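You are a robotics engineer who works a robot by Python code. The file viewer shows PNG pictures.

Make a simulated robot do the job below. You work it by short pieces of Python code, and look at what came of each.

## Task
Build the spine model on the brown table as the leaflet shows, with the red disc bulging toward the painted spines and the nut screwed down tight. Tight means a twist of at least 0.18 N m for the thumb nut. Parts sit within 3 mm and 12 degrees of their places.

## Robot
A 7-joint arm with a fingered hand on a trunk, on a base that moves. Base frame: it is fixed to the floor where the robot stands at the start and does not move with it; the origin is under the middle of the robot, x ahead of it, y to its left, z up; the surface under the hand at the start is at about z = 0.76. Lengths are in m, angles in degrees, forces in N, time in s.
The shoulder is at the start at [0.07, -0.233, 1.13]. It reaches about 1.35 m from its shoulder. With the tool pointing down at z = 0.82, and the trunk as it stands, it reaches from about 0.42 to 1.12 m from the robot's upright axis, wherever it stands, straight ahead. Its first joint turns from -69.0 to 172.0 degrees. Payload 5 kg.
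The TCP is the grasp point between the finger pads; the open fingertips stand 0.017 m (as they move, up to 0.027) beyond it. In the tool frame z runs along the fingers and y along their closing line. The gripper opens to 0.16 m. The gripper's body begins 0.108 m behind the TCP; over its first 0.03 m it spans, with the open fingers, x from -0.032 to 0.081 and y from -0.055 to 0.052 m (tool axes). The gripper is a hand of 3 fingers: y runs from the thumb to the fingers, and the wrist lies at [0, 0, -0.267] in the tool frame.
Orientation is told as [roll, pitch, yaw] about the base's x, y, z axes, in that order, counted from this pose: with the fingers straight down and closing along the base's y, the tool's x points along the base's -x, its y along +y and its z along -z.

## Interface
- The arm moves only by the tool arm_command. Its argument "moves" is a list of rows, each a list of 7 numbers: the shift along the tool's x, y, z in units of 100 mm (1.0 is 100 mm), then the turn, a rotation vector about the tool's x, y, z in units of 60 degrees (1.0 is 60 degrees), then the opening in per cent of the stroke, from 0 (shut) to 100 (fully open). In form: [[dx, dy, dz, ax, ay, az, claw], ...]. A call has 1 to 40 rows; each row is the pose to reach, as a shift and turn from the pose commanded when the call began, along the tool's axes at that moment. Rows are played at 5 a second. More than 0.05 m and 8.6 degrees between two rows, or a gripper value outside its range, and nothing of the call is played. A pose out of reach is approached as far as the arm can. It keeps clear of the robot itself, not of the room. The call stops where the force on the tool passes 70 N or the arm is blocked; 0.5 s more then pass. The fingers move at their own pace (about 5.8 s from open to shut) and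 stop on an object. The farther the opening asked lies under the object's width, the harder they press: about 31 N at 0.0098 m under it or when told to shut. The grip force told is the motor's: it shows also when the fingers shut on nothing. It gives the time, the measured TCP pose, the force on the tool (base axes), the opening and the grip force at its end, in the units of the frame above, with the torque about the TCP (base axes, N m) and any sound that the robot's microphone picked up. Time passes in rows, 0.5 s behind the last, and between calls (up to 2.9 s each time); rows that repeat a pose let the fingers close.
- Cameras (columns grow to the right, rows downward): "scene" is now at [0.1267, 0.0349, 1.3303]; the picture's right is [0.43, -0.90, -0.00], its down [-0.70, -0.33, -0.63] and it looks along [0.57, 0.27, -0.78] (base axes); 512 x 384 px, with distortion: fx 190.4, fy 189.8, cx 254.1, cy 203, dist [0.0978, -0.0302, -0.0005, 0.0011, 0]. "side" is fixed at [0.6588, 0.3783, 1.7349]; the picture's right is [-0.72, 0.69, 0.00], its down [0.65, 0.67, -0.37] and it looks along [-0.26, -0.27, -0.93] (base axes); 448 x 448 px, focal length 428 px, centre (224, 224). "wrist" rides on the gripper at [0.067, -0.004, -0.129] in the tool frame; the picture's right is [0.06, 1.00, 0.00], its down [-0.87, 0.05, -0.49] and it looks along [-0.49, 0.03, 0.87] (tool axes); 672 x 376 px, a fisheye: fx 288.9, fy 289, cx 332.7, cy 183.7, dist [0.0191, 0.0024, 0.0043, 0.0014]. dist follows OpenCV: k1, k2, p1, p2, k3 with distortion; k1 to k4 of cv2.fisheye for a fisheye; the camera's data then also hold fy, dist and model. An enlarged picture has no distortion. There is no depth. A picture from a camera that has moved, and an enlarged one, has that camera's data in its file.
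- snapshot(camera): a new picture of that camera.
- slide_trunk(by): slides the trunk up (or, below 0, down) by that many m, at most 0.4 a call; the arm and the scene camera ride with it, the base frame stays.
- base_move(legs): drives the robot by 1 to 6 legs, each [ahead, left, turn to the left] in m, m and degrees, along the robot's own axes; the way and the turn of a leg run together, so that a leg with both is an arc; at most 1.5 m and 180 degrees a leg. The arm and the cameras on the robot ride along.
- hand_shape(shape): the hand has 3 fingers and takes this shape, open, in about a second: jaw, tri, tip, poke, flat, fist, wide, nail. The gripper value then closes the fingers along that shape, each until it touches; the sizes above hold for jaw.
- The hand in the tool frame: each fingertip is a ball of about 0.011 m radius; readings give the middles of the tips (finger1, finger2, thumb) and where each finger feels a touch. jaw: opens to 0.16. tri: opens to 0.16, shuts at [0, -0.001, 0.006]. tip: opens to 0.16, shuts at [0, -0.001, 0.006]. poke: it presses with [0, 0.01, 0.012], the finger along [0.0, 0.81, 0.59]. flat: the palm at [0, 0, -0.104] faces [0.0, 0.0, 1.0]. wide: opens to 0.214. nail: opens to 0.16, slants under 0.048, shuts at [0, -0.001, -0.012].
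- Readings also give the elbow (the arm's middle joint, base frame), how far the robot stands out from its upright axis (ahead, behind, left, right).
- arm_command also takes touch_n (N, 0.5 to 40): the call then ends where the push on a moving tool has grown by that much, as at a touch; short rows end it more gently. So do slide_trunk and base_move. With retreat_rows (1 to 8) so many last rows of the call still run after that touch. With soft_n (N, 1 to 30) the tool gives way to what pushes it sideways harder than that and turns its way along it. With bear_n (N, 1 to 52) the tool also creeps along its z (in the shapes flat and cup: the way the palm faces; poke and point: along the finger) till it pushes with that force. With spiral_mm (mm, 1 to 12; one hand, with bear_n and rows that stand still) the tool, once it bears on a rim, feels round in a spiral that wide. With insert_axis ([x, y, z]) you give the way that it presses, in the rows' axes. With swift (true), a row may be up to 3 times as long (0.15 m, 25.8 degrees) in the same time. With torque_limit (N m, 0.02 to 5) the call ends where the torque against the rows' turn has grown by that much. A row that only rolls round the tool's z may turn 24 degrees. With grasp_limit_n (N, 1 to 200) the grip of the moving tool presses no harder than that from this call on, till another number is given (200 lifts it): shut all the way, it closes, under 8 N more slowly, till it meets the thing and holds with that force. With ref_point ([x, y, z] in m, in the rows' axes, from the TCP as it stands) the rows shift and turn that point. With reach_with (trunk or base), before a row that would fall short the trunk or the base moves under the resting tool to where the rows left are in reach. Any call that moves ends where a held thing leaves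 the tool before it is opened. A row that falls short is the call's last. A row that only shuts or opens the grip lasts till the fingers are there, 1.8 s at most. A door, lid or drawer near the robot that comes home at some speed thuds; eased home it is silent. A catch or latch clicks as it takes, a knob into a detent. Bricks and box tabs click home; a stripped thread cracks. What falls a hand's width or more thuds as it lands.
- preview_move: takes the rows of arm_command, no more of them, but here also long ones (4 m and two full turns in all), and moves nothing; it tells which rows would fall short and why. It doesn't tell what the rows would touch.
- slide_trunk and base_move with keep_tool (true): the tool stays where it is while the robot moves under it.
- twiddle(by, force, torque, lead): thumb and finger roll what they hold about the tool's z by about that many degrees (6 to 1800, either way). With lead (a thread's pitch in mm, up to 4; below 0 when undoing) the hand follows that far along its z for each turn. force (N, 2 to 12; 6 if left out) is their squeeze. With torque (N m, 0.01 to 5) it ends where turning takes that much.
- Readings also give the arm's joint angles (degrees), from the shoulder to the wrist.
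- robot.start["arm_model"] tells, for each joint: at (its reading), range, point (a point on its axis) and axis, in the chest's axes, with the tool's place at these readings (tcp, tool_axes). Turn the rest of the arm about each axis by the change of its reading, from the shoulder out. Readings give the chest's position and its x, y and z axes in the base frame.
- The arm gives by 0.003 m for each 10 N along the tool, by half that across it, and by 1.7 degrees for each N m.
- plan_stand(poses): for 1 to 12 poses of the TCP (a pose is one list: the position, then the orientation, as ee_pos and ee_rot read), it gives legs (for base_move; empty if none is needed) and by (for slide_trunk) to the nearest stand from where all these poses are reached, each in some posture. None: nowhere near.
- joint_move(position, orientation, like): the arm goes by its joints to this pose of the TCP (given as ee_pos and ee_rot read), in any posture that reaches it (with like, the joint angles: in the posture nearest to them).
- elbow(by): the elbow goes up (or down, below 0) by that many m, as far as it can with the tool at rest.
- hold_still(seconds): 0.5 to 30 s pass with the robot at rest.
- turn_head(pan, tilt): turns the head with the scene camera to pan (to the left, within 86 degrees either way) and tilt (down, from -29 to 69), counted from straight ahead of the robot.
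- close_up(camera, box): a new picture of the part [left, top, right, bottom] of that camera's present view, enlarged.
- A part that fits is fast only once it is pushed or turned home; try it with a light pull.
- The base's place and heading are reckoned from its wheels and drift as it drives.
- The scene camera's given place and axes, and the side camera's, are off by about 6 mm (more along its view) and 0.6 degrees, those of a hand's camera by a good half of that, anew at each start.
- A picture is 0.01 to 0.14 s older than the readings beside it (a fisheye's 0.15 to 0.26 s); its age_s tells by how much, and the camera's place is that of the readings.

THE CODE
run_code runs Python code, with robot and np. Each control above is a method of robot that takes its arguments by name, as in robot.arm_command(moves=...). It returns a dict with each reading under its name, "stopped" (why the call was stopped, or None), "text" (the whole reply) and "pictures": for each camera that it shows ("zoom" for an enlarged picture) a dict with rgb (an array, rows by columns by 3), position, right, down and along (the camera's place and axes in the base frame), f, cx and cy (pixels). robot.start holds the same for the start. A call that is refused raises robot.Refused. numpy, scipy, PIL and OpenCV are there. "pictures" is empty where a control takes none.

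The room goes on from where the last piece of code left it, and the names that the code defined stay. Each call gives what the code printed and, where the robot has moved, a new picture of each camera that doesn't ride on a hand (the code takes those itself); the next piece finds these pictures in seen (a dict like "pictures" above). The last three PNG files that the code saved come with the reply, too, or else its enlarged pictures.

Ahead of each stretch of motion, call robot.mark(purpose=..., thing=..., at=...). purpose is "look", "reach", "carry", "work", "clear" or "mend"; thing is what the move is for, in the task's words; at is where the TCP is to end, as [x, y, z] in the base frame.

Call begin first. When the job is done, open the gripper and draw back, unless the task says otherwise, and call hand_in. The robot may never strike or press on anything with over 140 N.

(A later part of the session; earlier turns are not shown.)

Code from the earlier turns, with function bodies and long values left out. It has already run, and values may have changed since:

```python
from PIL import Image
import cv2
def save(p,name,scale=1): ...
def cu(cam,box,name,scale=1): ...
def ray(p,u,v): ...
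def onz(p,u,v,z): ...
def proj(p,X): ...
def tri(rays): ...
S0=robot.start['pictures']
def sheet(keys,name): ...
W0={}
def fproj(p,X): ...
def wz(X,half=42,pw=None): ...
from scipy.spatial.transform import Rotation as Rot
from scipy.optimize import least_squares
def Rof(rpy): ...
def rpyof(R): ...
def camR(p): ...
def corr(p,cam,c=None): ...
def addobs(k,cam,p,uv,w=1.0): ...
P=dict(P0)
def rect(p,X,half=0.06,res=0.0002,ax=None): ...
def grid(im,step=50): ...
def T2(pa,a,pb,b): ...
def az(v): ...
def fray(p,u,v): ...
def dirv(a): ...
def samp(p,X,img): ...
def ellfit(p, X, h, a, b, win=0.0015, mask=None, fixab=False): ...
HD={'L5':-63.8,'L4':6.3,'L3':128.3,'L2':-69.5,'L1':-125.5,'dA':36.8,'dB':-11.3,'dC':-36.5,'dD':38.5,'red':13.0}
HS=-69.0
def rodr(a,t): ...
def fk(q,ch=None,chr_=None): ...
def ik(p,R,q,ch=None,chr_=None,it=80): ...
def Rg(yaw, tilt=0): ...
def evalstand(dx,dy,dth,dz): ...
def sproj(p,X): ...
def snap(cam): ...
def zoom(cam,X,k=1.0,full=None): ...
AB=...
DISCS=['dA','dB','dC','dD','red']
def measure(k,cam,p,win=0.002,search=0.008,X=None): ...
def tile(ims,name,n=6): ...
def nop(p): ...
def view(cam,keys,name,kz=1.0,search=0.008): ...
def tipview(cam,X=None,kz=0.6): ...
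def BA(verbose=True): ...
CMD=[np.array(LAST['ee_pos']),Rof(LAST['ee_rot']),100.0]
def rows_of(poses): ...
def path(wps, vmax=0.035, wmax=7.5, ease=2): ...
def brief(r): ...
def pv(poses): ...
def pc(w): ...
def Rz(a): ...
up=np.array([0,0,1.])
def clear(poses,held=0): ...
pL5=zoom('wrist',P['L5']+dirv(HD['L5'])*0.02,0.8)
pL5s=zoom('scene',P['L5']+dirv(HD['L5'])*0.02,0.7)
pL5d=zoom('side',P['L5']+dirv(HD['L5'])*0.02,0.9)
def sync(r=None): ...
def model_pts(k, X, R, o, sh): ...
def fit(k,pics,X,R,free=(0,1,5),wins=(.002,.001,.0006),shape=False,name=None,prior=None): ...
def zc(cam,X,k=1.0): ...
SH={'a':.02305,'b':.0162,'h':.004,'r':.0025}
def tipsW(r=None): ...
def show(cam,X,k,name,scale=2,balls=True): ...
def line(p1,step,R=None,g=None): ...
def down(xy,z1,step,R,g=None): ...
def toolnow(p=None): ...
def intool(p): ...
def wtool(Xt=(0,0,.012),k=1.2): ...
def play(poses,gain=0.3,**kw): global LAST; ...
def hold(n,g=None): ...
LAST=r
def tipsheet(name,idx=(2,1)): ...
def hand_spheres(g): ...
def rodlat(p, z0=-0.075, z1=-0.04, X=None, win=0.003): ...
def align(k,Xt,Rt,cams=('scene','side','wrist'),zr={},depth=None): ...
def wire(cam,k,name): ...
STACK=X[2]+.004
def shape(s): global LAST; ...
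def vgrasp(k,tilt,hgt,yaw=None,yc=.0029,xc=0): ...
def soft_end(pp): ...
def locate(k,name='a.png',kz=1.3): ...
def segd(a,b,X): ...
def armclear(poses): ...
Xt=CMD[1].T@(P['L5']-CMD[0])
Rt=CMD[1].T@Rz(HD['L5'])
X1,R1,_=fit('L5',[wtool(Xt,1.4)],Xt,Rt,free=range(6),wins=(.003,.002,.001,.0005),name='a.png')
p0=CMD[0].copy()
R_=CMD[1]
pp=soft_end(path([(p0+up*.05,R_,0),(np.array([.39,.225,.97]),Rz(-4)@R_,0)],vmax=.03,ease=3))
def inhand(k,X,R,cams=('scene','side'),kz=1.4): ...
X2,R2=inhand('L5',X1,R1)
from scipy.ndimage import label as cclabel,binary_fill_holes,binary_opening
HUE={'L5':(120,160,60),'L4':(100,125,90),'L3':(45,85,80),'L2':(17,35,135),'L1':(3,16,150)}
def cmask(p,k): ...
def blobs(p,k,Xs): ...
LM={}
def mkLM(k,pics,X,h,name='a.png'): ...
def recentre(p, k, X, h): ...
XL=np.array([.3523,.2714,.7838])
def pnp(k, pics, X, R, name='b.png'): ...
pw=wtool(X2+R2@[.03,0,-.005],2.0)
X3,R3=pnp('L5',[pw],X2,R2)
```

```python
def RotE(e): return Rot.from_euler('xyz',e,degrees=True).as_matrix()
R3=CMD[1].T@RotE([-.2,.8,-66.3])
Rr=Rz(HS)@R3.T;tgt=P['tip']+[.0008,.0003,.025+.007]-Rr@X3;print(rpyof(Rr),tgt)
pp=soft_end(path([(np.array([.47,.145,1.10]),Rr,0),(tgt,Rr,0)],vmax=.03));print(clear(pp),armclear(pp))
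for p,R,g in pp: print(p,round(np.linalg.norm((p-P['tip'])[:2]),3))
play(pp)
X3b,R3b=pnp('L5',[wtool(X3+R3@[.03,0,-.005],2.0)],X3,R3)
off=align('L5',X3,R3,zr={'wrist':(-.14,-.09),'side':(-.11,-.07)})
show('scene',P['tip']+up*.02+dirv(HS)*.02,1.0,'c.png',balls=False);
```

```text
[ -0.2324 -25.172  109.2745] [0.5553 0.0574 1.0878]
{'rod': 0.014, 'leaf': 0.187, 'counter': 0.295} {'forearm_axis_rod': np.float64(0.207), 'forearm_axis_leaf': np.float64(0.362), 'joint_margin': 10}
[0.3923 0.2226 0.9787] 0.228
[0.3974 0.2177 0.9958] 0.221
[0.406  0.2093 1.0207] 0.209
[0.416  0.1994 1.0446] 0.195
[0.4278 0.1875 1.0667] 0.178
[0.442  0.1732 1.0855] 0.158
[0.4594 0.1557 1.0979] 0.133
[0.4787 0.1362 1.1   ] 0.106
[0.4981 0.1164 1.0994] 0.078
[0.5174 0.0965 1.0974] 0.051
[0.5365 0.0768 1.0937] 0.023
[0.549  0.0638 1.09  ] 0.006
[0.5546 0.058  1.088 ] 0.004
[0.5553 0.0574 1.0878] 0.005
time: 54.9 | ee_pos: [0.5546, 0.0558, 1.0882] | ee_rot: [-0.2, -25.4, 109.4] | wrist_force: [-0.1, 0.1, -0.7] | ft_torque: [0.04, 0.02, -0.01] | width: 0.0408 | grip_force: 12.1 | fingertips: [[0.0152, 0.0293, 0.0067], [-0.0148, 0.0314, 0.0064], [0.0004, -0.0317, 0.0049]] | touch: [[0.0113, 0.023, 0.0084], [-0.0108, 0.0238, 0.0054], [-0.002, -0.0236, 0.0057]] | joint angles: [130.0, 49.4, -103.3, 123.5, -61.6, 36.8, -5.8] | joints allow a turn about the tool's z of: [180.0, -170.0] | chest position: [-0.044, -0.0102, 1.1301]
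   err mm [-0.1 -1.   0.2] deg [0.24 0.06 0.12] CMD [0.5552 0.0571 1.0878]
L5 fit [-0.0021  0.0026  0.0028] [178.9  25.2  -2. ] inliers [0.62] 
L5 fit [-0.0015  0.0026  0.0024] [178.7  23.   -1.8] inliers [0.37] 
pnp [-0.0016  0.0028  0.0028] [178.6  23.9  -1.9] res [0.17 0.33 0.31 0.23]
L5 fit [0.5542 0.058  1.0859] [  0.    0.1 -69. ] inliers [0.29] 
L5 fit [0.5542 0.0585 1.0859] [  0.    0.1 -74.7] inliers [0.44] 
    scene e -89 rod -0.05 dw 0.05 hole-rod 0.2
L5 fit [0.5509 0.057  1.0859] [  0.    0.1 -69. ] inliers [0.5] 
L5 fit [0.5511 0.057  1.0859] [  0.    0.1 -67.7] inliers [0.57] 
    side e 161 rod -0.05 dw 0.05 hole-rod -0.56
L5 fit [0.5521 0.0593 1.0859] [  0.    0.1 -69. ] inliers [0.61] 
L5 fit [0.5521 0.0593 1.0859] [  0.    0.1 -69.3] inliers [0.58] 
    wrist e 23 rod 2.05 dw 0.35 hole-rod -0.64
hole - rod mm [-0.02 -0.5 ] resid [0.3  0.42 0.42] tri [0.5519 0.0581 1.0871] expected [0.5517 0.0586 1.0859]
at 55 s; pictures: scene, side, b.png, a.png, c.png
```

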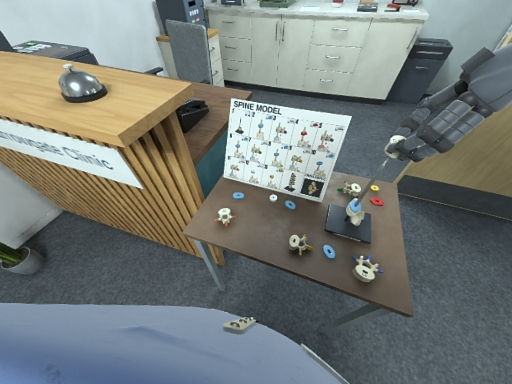

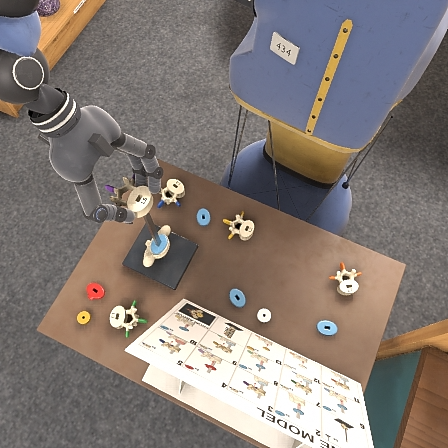

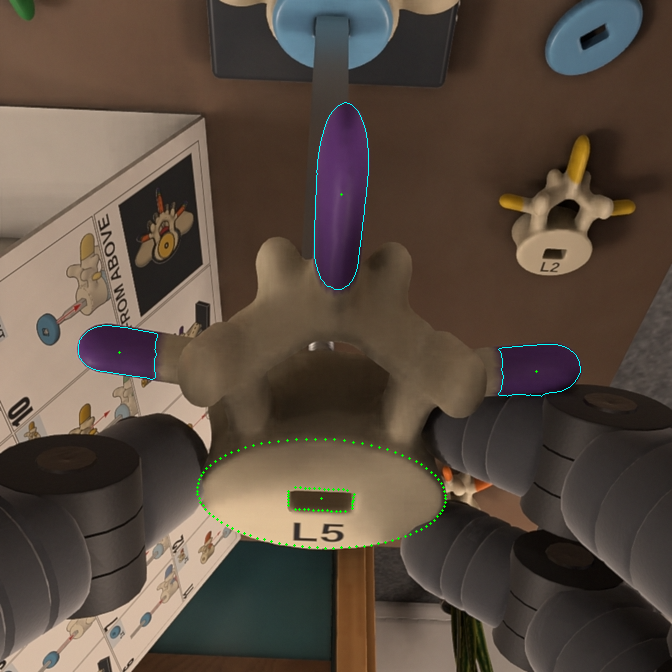

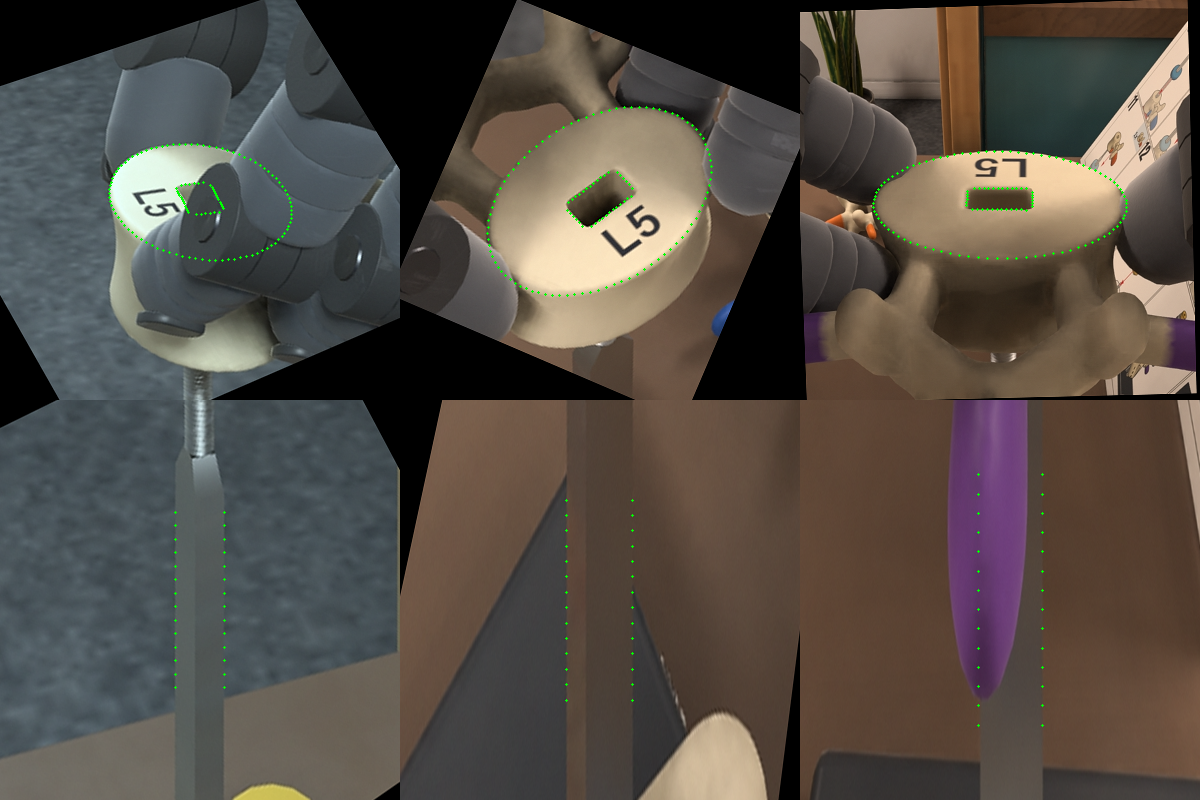

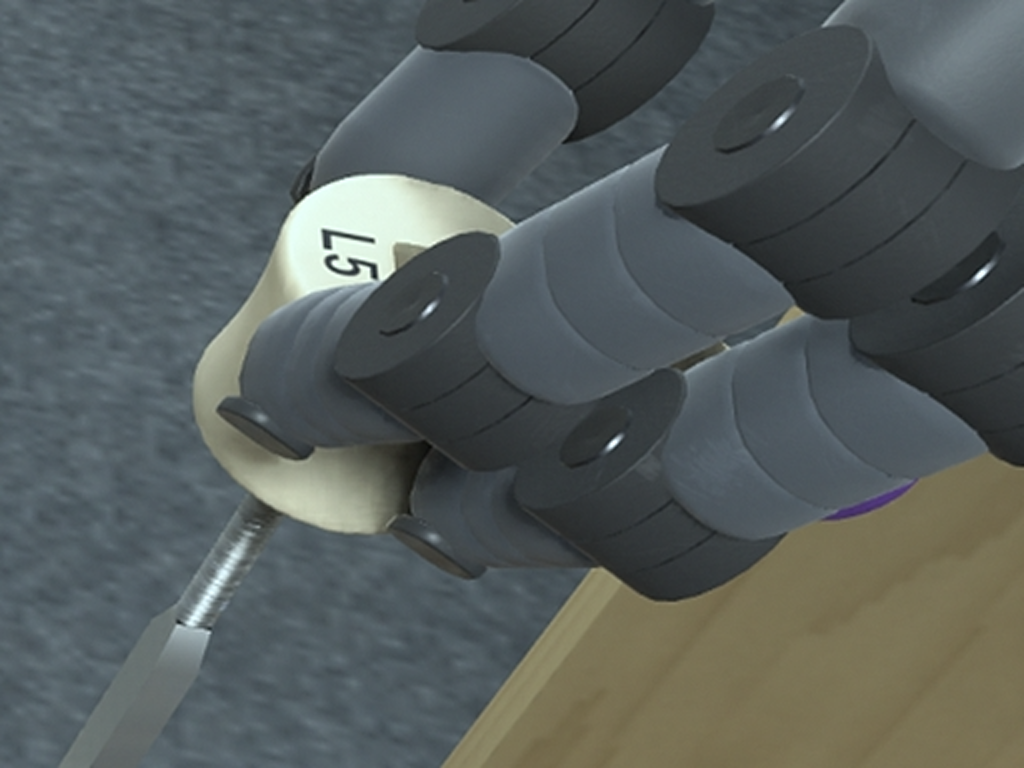

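```python
_mp=model_pts
def model_pts(k,X,R,o,sh):
    q,n,w=_mp(k,X,R,o,sh)
    if k in DISCS: return q,n,w
    oc=R.T@(o-X);a,b=AB[k];t=np.linspace(0,2*np.pi,90,endpoint=False);p=np.c_[b*np.cos(t),a*np.sin(t),0*t-HT.get(k,.0238)];T=np.c_[-b*np.sin(t),a*np.cos(t),0*t]
    v=p-oc;nn=np.cross(T,v);nn/=np.linalg.norm(nn,axis=1)[:,None];out=np.c_[np.cos(t)/b,np.sin(t)/a];out/=np.linalg.norm(out,axis=1)[:,None]
    ww=((out*v[:,:2]).sum(1)/np.linalg.norm(v[:,:2],axis=1)<0)*1.
    return np.vstack([q,X+p@R.T]),np.vstack([n,nn@R.T]),np.r_[w,ww]
HT={'wash':.010,'nut':.010}
for hh in(.0232,.0238,.0244):
    HT['L5']=hh;fit('L5',[recentre(corr(p,c),'L5',XL,-63.9) for p,c in((pL5s,'scene'),(pL5d,'side'))],XL,Rz(-63.9),free=range(6),wins=(.001,.0005))
HT.pop('L5')
def rodreg(cam,X,kz=.7,zr=(-.09,-.045)):
    p=zc(cam,X,kz);e,c,d,im=rodlat(zc(cam,P['tip']+up*np.mean(zr),.7),*zr);p['position']=p['position']-e*c;print('   rod in',cam,round(c*1000,2));return p
Xw=CMD[0]+CMD[1]@X3;Rw=CMD[1]@R3
pics=[rodreg(c,Xw-up*.01) for c in('scene','side')]
X,R,_=fit('L5',pics,Xw,Rw,free=(0,1,2),wins=(.002,.001));X,R,_=fit('L5',pics,X,R,free=range(6),wins=(.001,.0005),name='a.png');print('bottom - rod',(X-R[:,2]*.025-P['tip'])*1000)
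```

```text
L5 fit [0.3522 0.2715 0.7838] [  0.    0.  -63.9] inliers [0.44] 
L5 fit [0.3524 0.2718 0.7838] [  0.    0.  -63.9] inliers [0.43] 
L5 fit [0.3521 0.2713 0.7841] [  0.3   0.3 -63.4] inliers [0.48 0.47] 
L5 fit [0.3523 0.2716 0.7838] [  0.    0.  -63.9] inliers [0.51] 
L5 fit [0.3523 0.2718 0.7838] [  0.    0.  -63.9] inliers [0.49] 
L5 fit [0.3522 0.2713 0.784 ] [  0.5   0.1 -64. ] inliers [0.54 0.46] 
L5 fit [0.3525 0.2716 0.7838] [  0.    0.  -63.9] inliers [0.5] 
L5 fit [0.3522 0.2717 0.7838] [  0.    0.  -63.9] inliers [0.5] 
L5 fit [0.3522 0.2713 0.7838] [  0.6   0.1 -64.1] inliers [0.54 0.5 ] 
   rod in scene -0.1
   rod in side -0.05
L5 fit [0.5508 0.0578 1.0868] [  0.    0.1 -69. ] inliers [0.22 0.3 ] 
L5 fit [0.5509 0.0575 1.0869] [  1.7   1.4 -69.9] inliers [0.29 0.39] 
bottom - rod [ 0.4976 -0.2077  8.0018]
at 55 s; pictures: a.png
```

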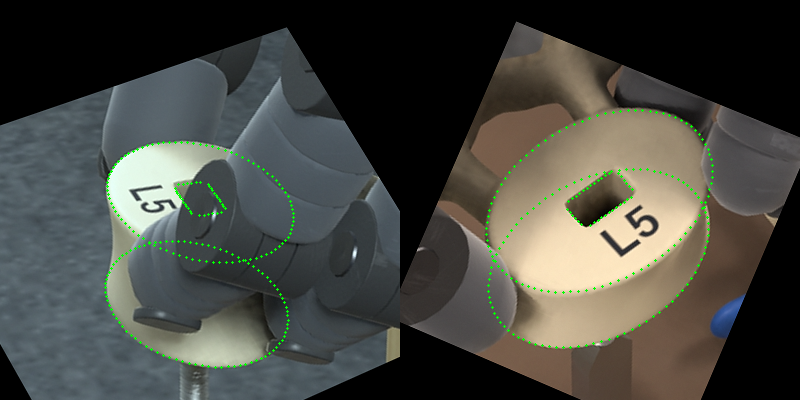

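```python
def setpart(Xw,Rw):
    return CMD[1].T@(Xw-CMD[0]),CMD[1].T@Rw
def thread(Xb,Rt,Rp,zs,dxy=(0,0),**kw):
    # Xb: the part's bottom centre in the tool frame; zs: heights of that point
    R=Rp@Rt.T;return play([(np.array([P['tip'][0]+dxy[0],P['tip'][1]+dxy[1],z])-R@Xb,R,CMD[2]) for z in zs],gain=0,**kw)
Xb,Rt=setpart(P['tip']+[.0004,-.0003,.008],RotE([.6,1.1,-69]))
zt=P['tip'][2]
thread(Xb,Rt,Rz(HS),zt+np.array([.006,.003,0,-.003,-.007,-.012,-.017,-.022,-.026,-.030,-.034,-.038,-.043,-.048,-.053,-.058,-.062,-.063]),touch_n=4)
print([round(rodlat(zc(c,P['tip']-up*.11,.7),-.13,-.095)[1]*1000,2) for c in('scene','side')])
show('scene',P['tip']-up*.02+dirv(HS)*.02,1.2,'a.png',balls=False);show('side',P['tip']-up*.03,1,'b.png',balls=False);
```

```text
time: 59.2 | ee_pos: [0.554, 0.0572, 1.0167] | ee_rot: [0.1, -24.0, 109.3] | wrist_force: [0.3, 0.9, -0.2] | ft_torque: [-0.01, 0.03, 0.03] | width: 0.0408 | grip_force: 11.8 | fingertips: [[0.0152, 0.0293, 0.0067], [-0.0148, 0.0314, 0.0064], [-0.0001, -0.0325, 0.0057]] | touch: [[0.0104, 0.0233, 0.0073], [-0.0107, 0.0241, 0.005], [-0.0027, -0.0229, 0.0061]] | joint angles: [125.9, 49.1, -106.4, 126.2, -59.4, 30.3, -6.0] | joints allow a turn about the tool's z of: [180.0, -170.0] | chest position: [-0.0439, -0.0102, 1.1304]
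   err mm [-1.1 -1.2 -0.3] deg [-0.09 -0.27  0.05] CMD [0.5549 0.0579 1.0168]
[np.float64(0.05), np.float64(-0.05)]
at 59 s; pictures: scene, side, a.png, b.png
```

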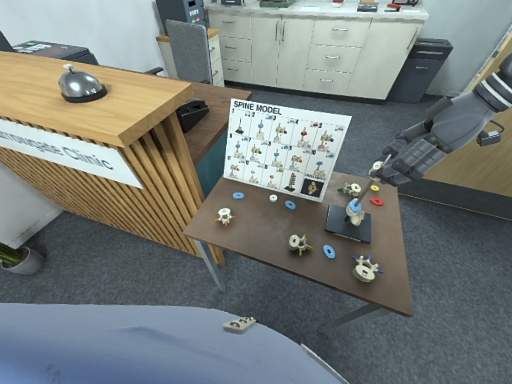

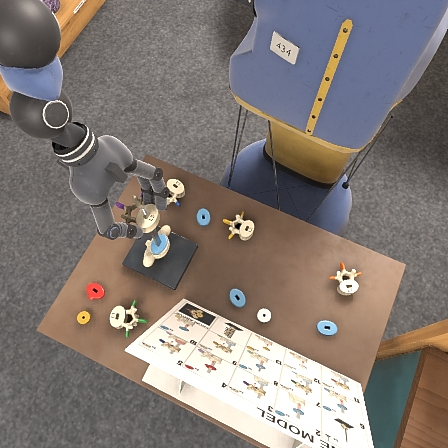

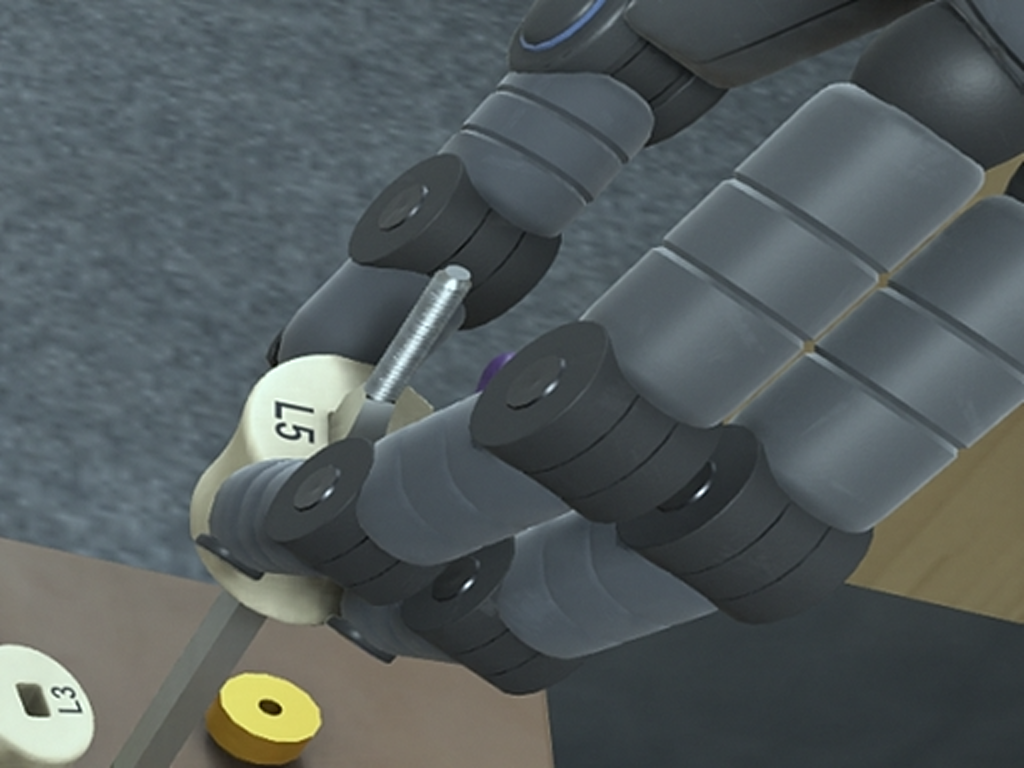

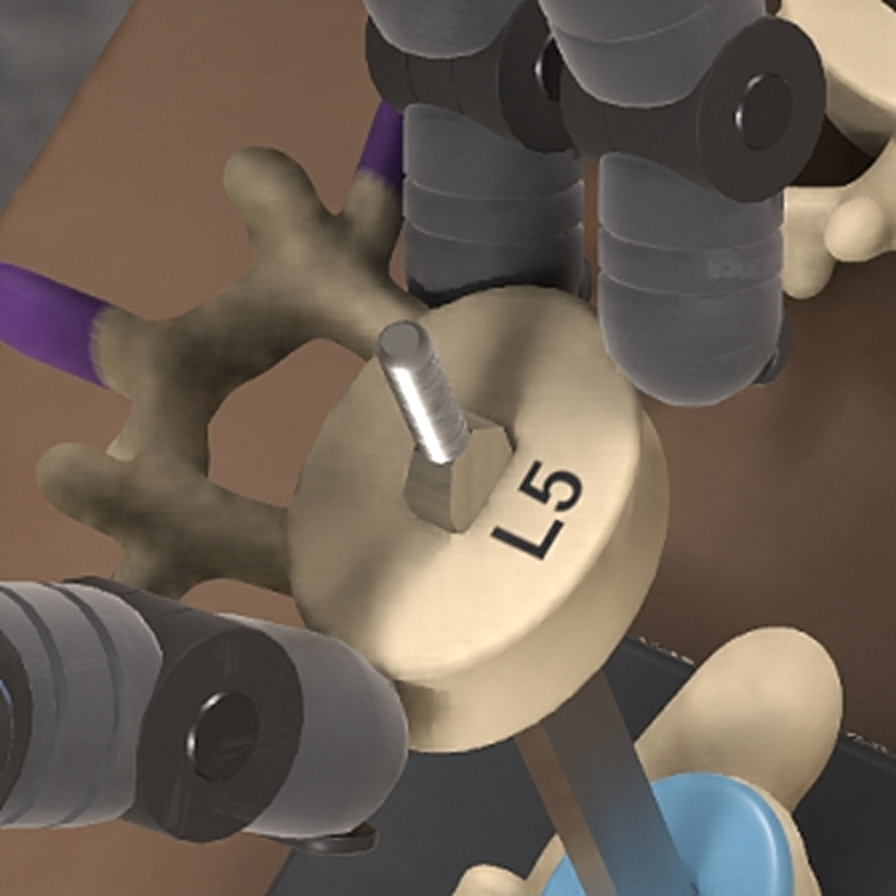

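```python
def blockgap(): return min((P['tip']-(CMD[0]+CMD[1]@np.array(c)))@dirv(HS+180)-.003 for c in([-.0515,-.006,-.125],[-.0515,.007,-.125],[-.035,0,-.104]))
print(blockgap())
if blockgap()>.0015:
    zs=np.arange(zt-.066,STACK+.004,-.005);zs=np.r_[zs,np.arange(zs[-1]-.003,STACK-.003,-.0015)];print(len(zs))
    thread(Xb,Rt,Rz(HS),zs,touch_n=4);print('bottom z',(CMD[0]+CMD[1]@Xb)[2])
    show('scene',P['tip']-up*.17+dirv(HS)*.02,1.0,'a.png',balls=False);save(snap('wrist'),'b.png',1.5)
```

```text
0.002913354708407613
30
time: 66.0 | ee_pos: [0.554, 0.0577, 0.8913] | ee_rot: [0.2, -24.0, 109.3] | wrist_force: [-2.1, 0.3, 1.6] | ft_torque: [0.01, 0.01, -0.02] | width: 0.0405 | grip_force: 11.6 | fingertips: [[0.0152, 0.0293, 0.0067], [-0.0148, 0.0314, 0.0064], [-0.0001, -0.0319, 0.0047]] | touch: [[0.0102, 0.0229, 0.0077], [-0.0109, 0.0248, 0.0057], [-0.0024, -0.0229, 0.0064]] | joint angles: [116.4, 49.2, -111.1, 128.3, -54.9, 18.2, -9.4] | joints allow a turn about the tool's z of: [180.0, -160.0] | chest position: [-0.044, -0.0101, 1.1301] | stopped in row 30: the force on the tool changed by as much as was asked; the commanded pose now lies on the row's line, as far along as the tool got
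   err mm [ 0.1 -0.3  2.6] deg [-0.07 -0.15  0.09] CMD [0.5549 0.0579 0.891 ]
bottom z 0.8650238387425797
at 66 s; pictures: scene, side, a.png, b.png
```

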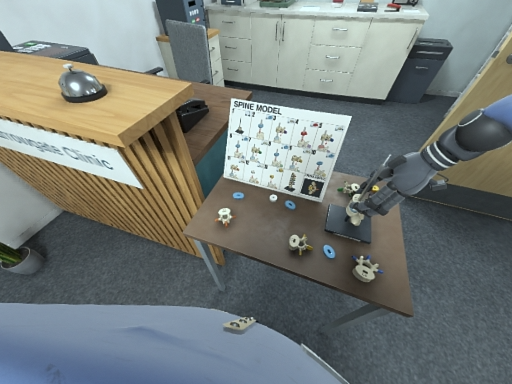

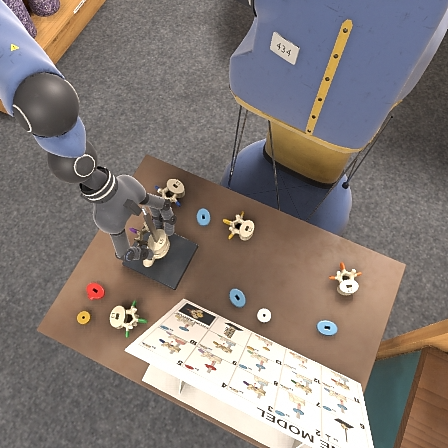

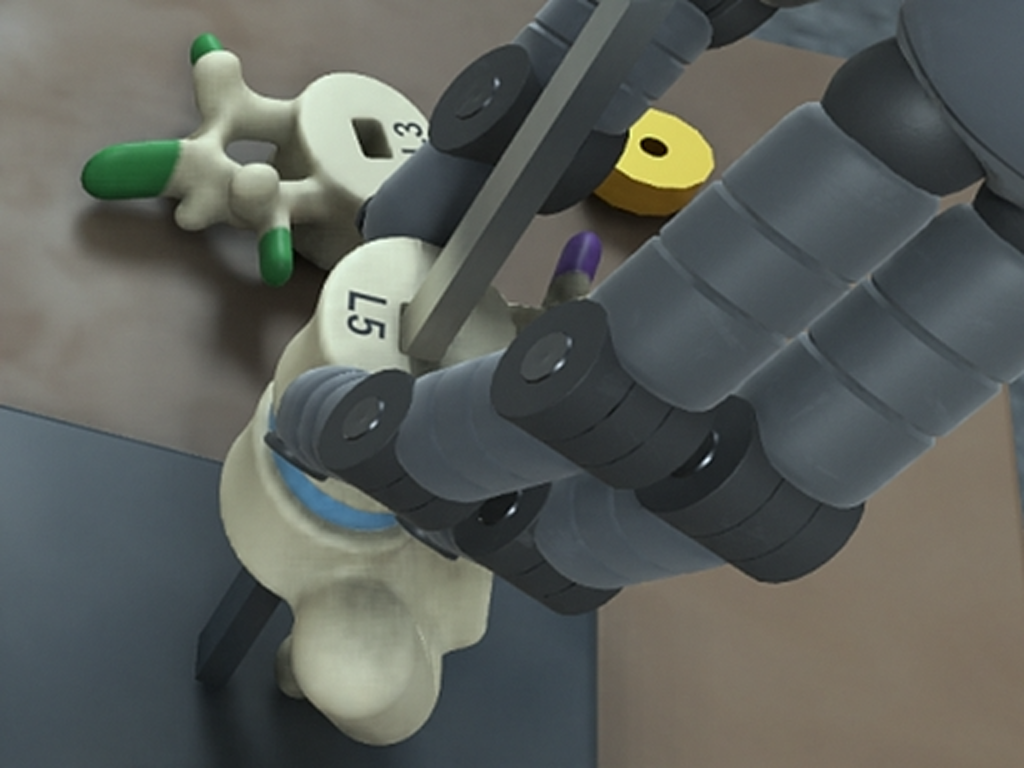

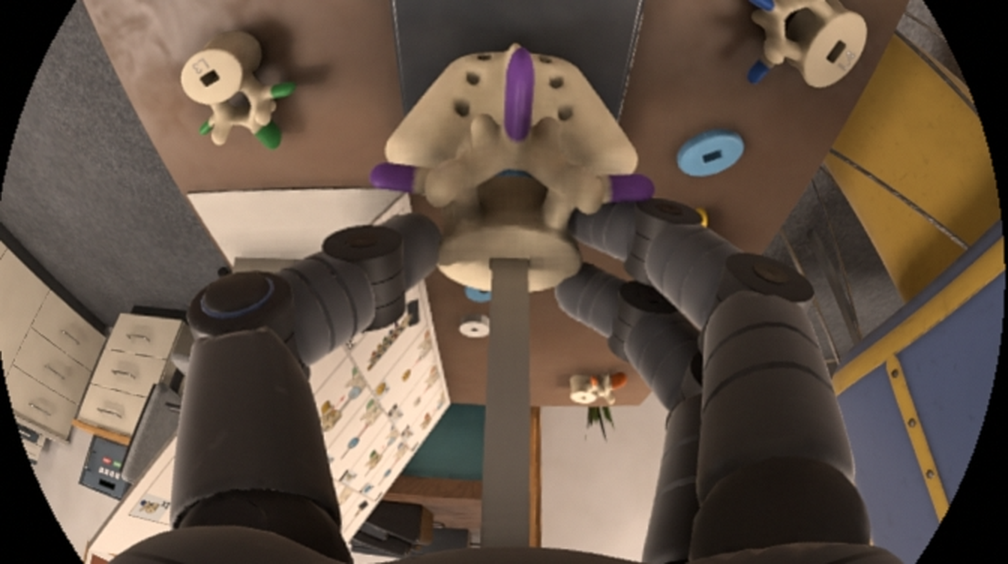

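```python
robot.mark(purpose='clear',thing='purple vertebra',at=[0.60,-0.03,0.95])
play(hold(1,pc(.072)),gain=0)
p0=CMD[0].copy();R_=CMD[1]
play(path([(p0+up*.022+dirv(HS)*.001,R_,pc(.08)),(p0+up*.05+dirv(HS)*.04,R_,pc(.09))],vmax=.02,ease=1))
Xs=P['tip'].copy();Xs[2]=STACK+.025
pics=[rodreg(c,Xs,.9,(-.1,-.06)) for c in('scene','side')];X,R,_=fit('L5',pics,Xs,Rz(HS),free=(0,1,2,5),wins=(.003,.002,.001,.0005),name='a.png')
wt=intool(S0['wrist'])
for nm,uv,x in(('thumb dist',(320,243),.0135),('thumb mid',(200,305),.016),('f1 dist',(695,222),.0265),('f1 mid',(820,292),.028),('f2 dist',(675,313),-.0035)):
    o,d=fray(wt,uv[0]/1.5,uv[1]/1.5);print(nm,o+d*(x-o[0])/d[0])
p=zc('side',P['red']+[.01,.02,0],2.2);Image.fromarray(grid(rect(p,P['red']+up*.008,.12,.00025),40)).save('b.png')
```

```text
time: 67.3 | ee_pos: [0.5542, 0.0579, 0.8909] | ee_rot: [0.1, -24.0, 109.3] | wrist_force: [-0.8, 0.8, -0.3] | mean force: [-0.63, -0.29, 0.71] | ft_torque: [0.01, -0.01, 0.01] | width: 0.0711 | grip_force: 0.1 | fingertips: [[0.0155, 0.0458, 0.0066], [-0.0153, 0.0457, 0.0068], [0.0004, -0.0477, 0.0051]] | joint angles: [116.4, 49.2, -111.1, 128.4, -54.8, 18.1, -9.4] | joints allow a turn about the tool's z of: [180.0, -160.0] | chest position: [-0.0437, -0.0101, 1.1301]
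   err mm [ 0.3 -0.2 -0.4] deg [-0.05 -0.23  0.06] CMD [0.5549 0.0579 0.891 ]
time: 68.7 | ee_pos: [0.5668, 0.0203, 0.9396] | ee_rot: [0.1, -24.1, 109.3] | wrist_force: [0.6, 0.5, 0.5] | ft_torque: [0.01, -0.01, -0.02] | width: 0.0884 | grip_force: 0.1 | fingertips: [[0.0155, 0.0555, 0.0054], [-0.014, 0.0551, 0.0073], [0.0004, -0.0563, 0.0048]] | joint angles: [120.9, 53.2, -110.1, 127.6, -58.6, 24.3, -12.2] | joints allow a turn about the tool's z of: [180.0, -160.0] | chest position: [-0.0439, -0.0104, 1.1306]
   err mm [-1.5 -1.  -1.3] deg [ 0.03 -0.24  0.11] CMD [0.5688 0.0203 0.9406]
   rod in scene 0.0
   rod in side -0.05
L5 fit [0.5511 0.0596 0.8892] [  0.    0.  -68.7] inliers [0.38 0.39] 
thumb dist [ 0.0135 -0.0536 -0.02  ]
thumb mid [ 0.016  -0.0697 -0.0591]
f1 dist [ 0.0265  0.0553 -0.0181]
f1 mid [ 0.028   0.0725 -0.0581]
f2 dist [-0.0035  0.0558 -0.021 ]
at 69 s; pictures: scene, side, a.png, b.png
```

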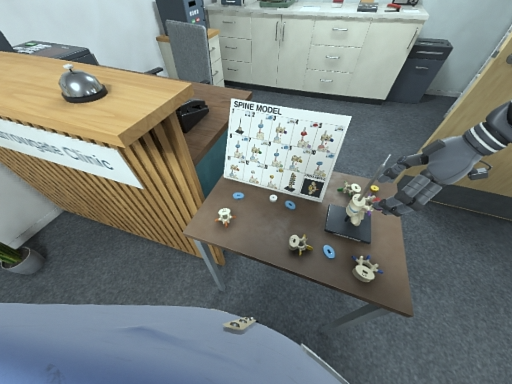

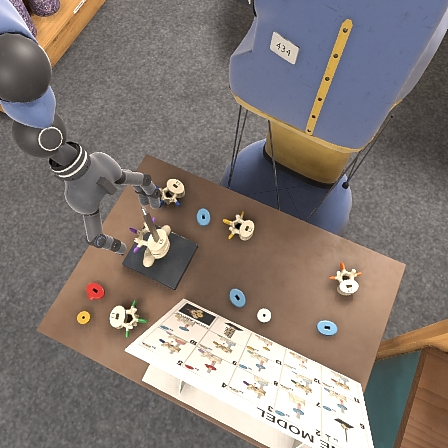

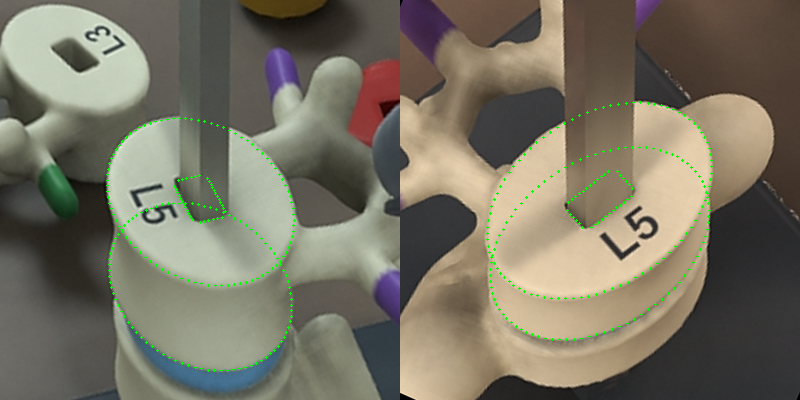

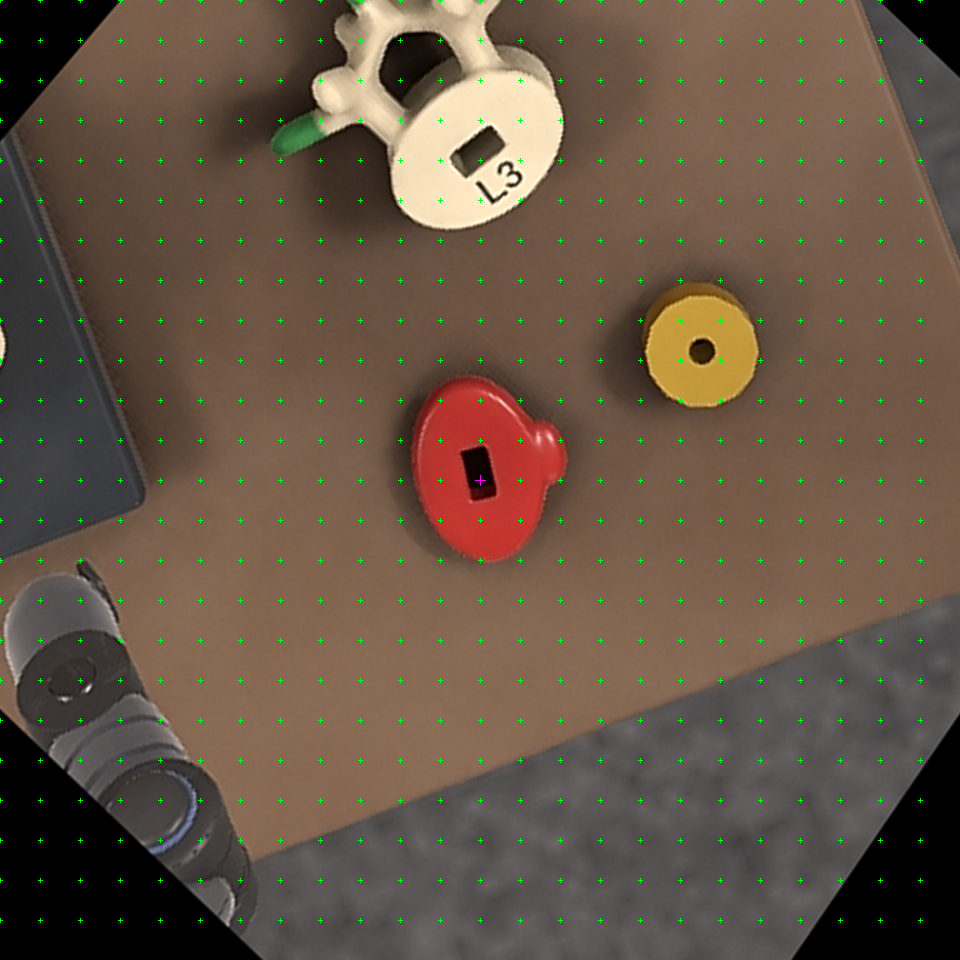

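```python
STACK=X[2]
def dgrasp(k,yaw,xc=0,yc=.0008,z=.765):
    R=Rg(yaw,0);g=P[k]-R@[xc,yc,0];g[2]=z;return g,R
gp,gR=dgrasp('red',HD['red']+90-10,xc=.0023,yc=.0033);print(gp,gR)
robot.mark(purpose='reach',thing='red disc',at=[float(a) for a in gp])
shape('nail')
pp=soft_end(path([(np.array([.63,-.035,.945]),Rof([0,-16,104]),pc(.09)),(np.array([.705,-.005,.88]),Rof([0,-3,95]),pc(.045)),(gp+up*.035,gR,pc(.04))],vmax=.018));print(clear(pp[1:]),armclear(pp),len(pp))
pp=[(p,R,pc(.04)) for p,R,g in pp]
print(clear([(p,R,max(25,100-3.4*i)) for i,(p,R,g) in enumerate(pp)][1:]))
```

```text
[0.7211 0.0124 0.765 ] [[ 0.0559 -0.9984  0.    ]
 [-0.9984 -0.0559  0.    ]
 [ 0.      0.     -1.    ]]
time: 69.6 | ee_pos: [0.5668, 0.0201, 0.9394] | ee_rot: [0.1, -23.9, 109.2] | wrist_force: [-0.1, 1.1, -0.3] | ft_torque: [-0.04, 0.01, -0.03] | width: 0.16 | grip_force: 0.0 | fingertips: [[0.0147, 0.0897, 0.0068], [-0.0151, 0.09, 0.0065], [-0.0003, -0.0909, 0.0062]] | joint angles: [120.9, 53.2, -110.1, 127.6, -58.6, 24.3, -12.2] | chest position: [-0.0439, -0.0104, 1.1306]
{'rod': 0.047, 'leaf': 0.146, 'counter': 0.559} {'forearm_axis_rod': np.float64(0.175), 'forearm_axis_leaf': np.float64(0.212), 'joint_margin': 13} 19
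{'rod': 0.047, 'leaf': 0.146, 'counter': 0.559}
at 70 s; pictures: scene, side
```

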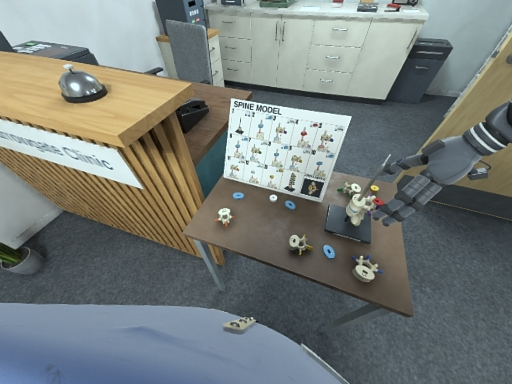

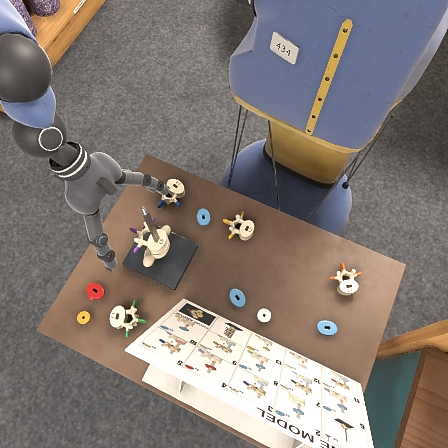

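```python
play(pp,grasp_limit_n=200)
X,h=locate('red',kz=1.1);save(snap('wrist'),'b.png',1.5)
```

```text
time: 74.3 | ee_pos: [0.7212, 0.0123, 0.8008] | ee_rot: [0.0, -0.2, 93.3] | wrist_force: [0.6, 0.2, 0.3] | ft_torque: [0.02, 0.02, 0.0] | width: 0.04 | grip_force: 0.0 | fingertips: [[0.015, 0.0313, -0.0117], [-0.0147, 0.0303, -0.0124], [-0.0005, -0.0322, -0.0132]] | joint angles: [113.5, 35.1, -120.4, 107.6, -68.8, 13.1, -7.4] | joints allow a turn about the tool's z of: [180.0, -170.0] | chest position: [-0.0424, -0.0093, 1.1299]
   err mm [ 0.3 -0.3  0.6] deg [ 0.11 -0.03  0.15] CMD [0.7212 0.0123 0.8002]
red fit [0.7169 0.0102 0.763 ] [ 0.   0.  13.2] inliers [0.69] 
red fit [0.7168 0.0103 0.763 ] [ 0.  0. 12.] inliers [0.74] 
   shift mm [-1.1  0.4  0. ]
at 74 s; pictures: scene, side, a.png, b.png
```

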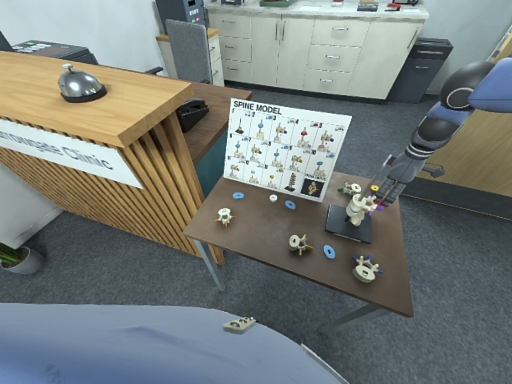

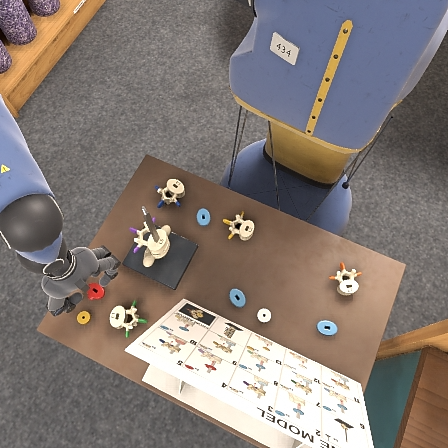

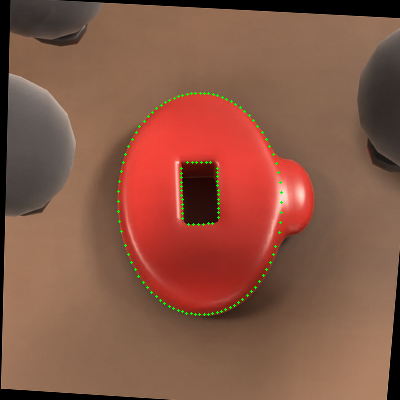

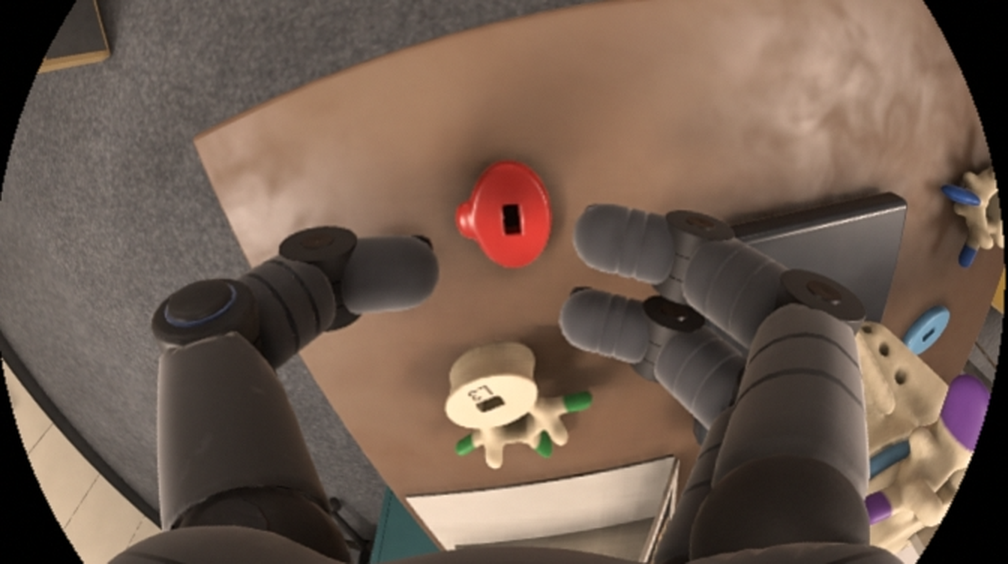

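```python
P['red']=X;HD['red']=12.6
gp,gR=dgrasp('red',93.2,xc=.002,yc=.0035,z=.7635)
def nailpick(k,gp,gR,lim=5):
    play(path([(gp,gR,CMD[2])],vmax=.02,ease=1));play(hold(4),bear_n=3);play(hold(4,0),bear_n=3,grasp_limit_n=lim)
    Xt=CMD[1].T@(P[k]-CMD[0]);Rt=CMD[1].T@Rz(HD[k])
    return fit(k,[wtool(Xt)],Xt,Rt,free=range(6) if k in DISCS else range(5),wins=(.003,.002,.001,.0005),name='a.png')[:2]
def naillift(k,X1,R1):
    p0=CMD[0].copy();play([(p0+up*d,CMD[1],0) for d in(.003,.008,.016,.024,.028)])
    return fit(k,[wtool(X1)],X1+[0,0,.0015],R1,free=range(6) if k in DISCS else range(5),wins=(.003,.002,.001,.0005),name='b.png')[:2]
X1,R1=nailpick('red',gp,gR)
robot.mark(purpose='carry',thing='red disc',at=[0.553,0.055,0.957])
if LAST['width']>.02 and LAST['grip_force']>3: X2,R2=naillift('red',X1,R1)
show('side',CMD[0],1.5,'c.png',balls=False);
```

```text
time: 75.3 | ee_pos: [0.7196, 0.012, 0.7626] | ee_rot: [0.0, -0.2, 93.3] | wrist_force: [0.4, 0.3, -0.8] | ft_torque: [-0.01, -0.05, -0.02] | width: 0.04 | grip_force: 0.1 | fingertips: [[0.015, 0.0313, -0.0117], [-0.0147, 0.0303, -0.0124], [-0.0005, -0.0322, -0.0132]] | joint angles: [110.6, 35.0, -120.9, 107.3, -67.4, 10.4, -7.5] | joints allow a turn about the tool's z of: [180.0, -170.0] | chest position: [-0.0423, -0.0094, 1.1299]
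   err mm [-0.1 -0.6 -0.6] deg [ 0.15 -0.01  0.09] CMD [0.7202 0.0123 0.7633]
time: 76.4 | ee_pos: [0.7191, 0.0134, 0.7597] | ee_rot: [0.1, -0.2, 93.3] | wrist_force: [-0.4, -0.3, 1.0] | mean force: [-0.03, 0.0, 0.08] | ft_torque: [0.01, 0.0, 0.01] | width: 0.0396 | grip_force: 0.0 | fingertips: [[0.015, 0.0313, -0.0117], [-0.0153, 0.0314, -0.0125], [-0.0005, -0.0322, -0.0132]] | touch: [-, [-0.0138, 0.0239, -0.0009], -] | joint angles: [110.3, 34.9, -120.9, 107.2, -67.2, 10.1, -7.5] | joints allow a turn about the tool's z of: [180.0, -170.0] | chest position: [-0.0424, -0.0093, 1.1299]
   err mm [-0.6  0.2 -4.2] deg [0.1  0.06 0.09] CMD [0.72   0.0124 0.7592]
time: 78.4 | ee_pos: [0.7189, 0.0133, 0.7592] | ee_rot: [0.0, -0.2, 93.3] | wrist_force: [-0.8, -0.3, 3.4] | mean force: [0.04, 0.18, 3.5] | ft_torque: [0.01, -0.03, 0.03] | width: 0.0285 | grip_force: 5.3 | fingertips: [[0.0146, 0.0229, -0.0119], [-0.0151, 0.0234, -0.0122], [-0.0002, -0.0286, -0.0128]] | touch: [[0.0113, 0.0144, -0.0107], [-0.0134, 0.017, -0.007], [0.0001, -0.0195, -0.0084]] | joint angles: [110.2, 35.0, -120.9, 107.2, -67.2, 10.1, -7.5] | joints allow a turn about the tool's z of: [180.0, -170.0] | chest position: [-0.0427, -0.0093, 1.1299]
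   err mm [-0.6  0.  -0.5] deg [0.13 0.01 0.09] CMD [0.7198 0.0124 0.7587]
red fit [ 0.0019  0.0028 -0.0054] [179.6   0.  -99.6] inliers [0.83] 
time: 79.9 | ee_pos: [0.719, 0.0111, 0.7854] | ee_rot: [0.0, -0.2, 93.3] | wrist_force: [-0.2, 0.0, -1.3] | ft_torque: [0.02, 0.01, -0.05] | width: 0.0282 | grip_force: 5.1 | fingertips: [[0.0146, 0.0229, -0.0119], [-0.0151, 0.0234, -0.0122], [-0.0002, -0.0286, -0.0128]] | touch: [[0.0097, 0.0147, -0.0099], [-0.0112, 0.016, -0.0099], [-0.002, -0.0188, -0.0032]] | joint angles: [112.0, 35.4, -119.8, 107.6, -68.9, 11.7, -7.4] | joints allow a turn about the tool's z of: [180.0, -170.0] | chest position: [-0.0423, -0.0093, 1.1299]
   err mm [-0.8 -1.  -0.7] deg [ 0.16 -0.02  0.13] CMD [0.7196 0.0121 0.7865]
red fit [ 0.002   0.0024 -0.0044] [179.   -3.6 -99.4] inliers [0.82]
at 80 s; pictures: scene, side, a.png, b.png, c.png
```

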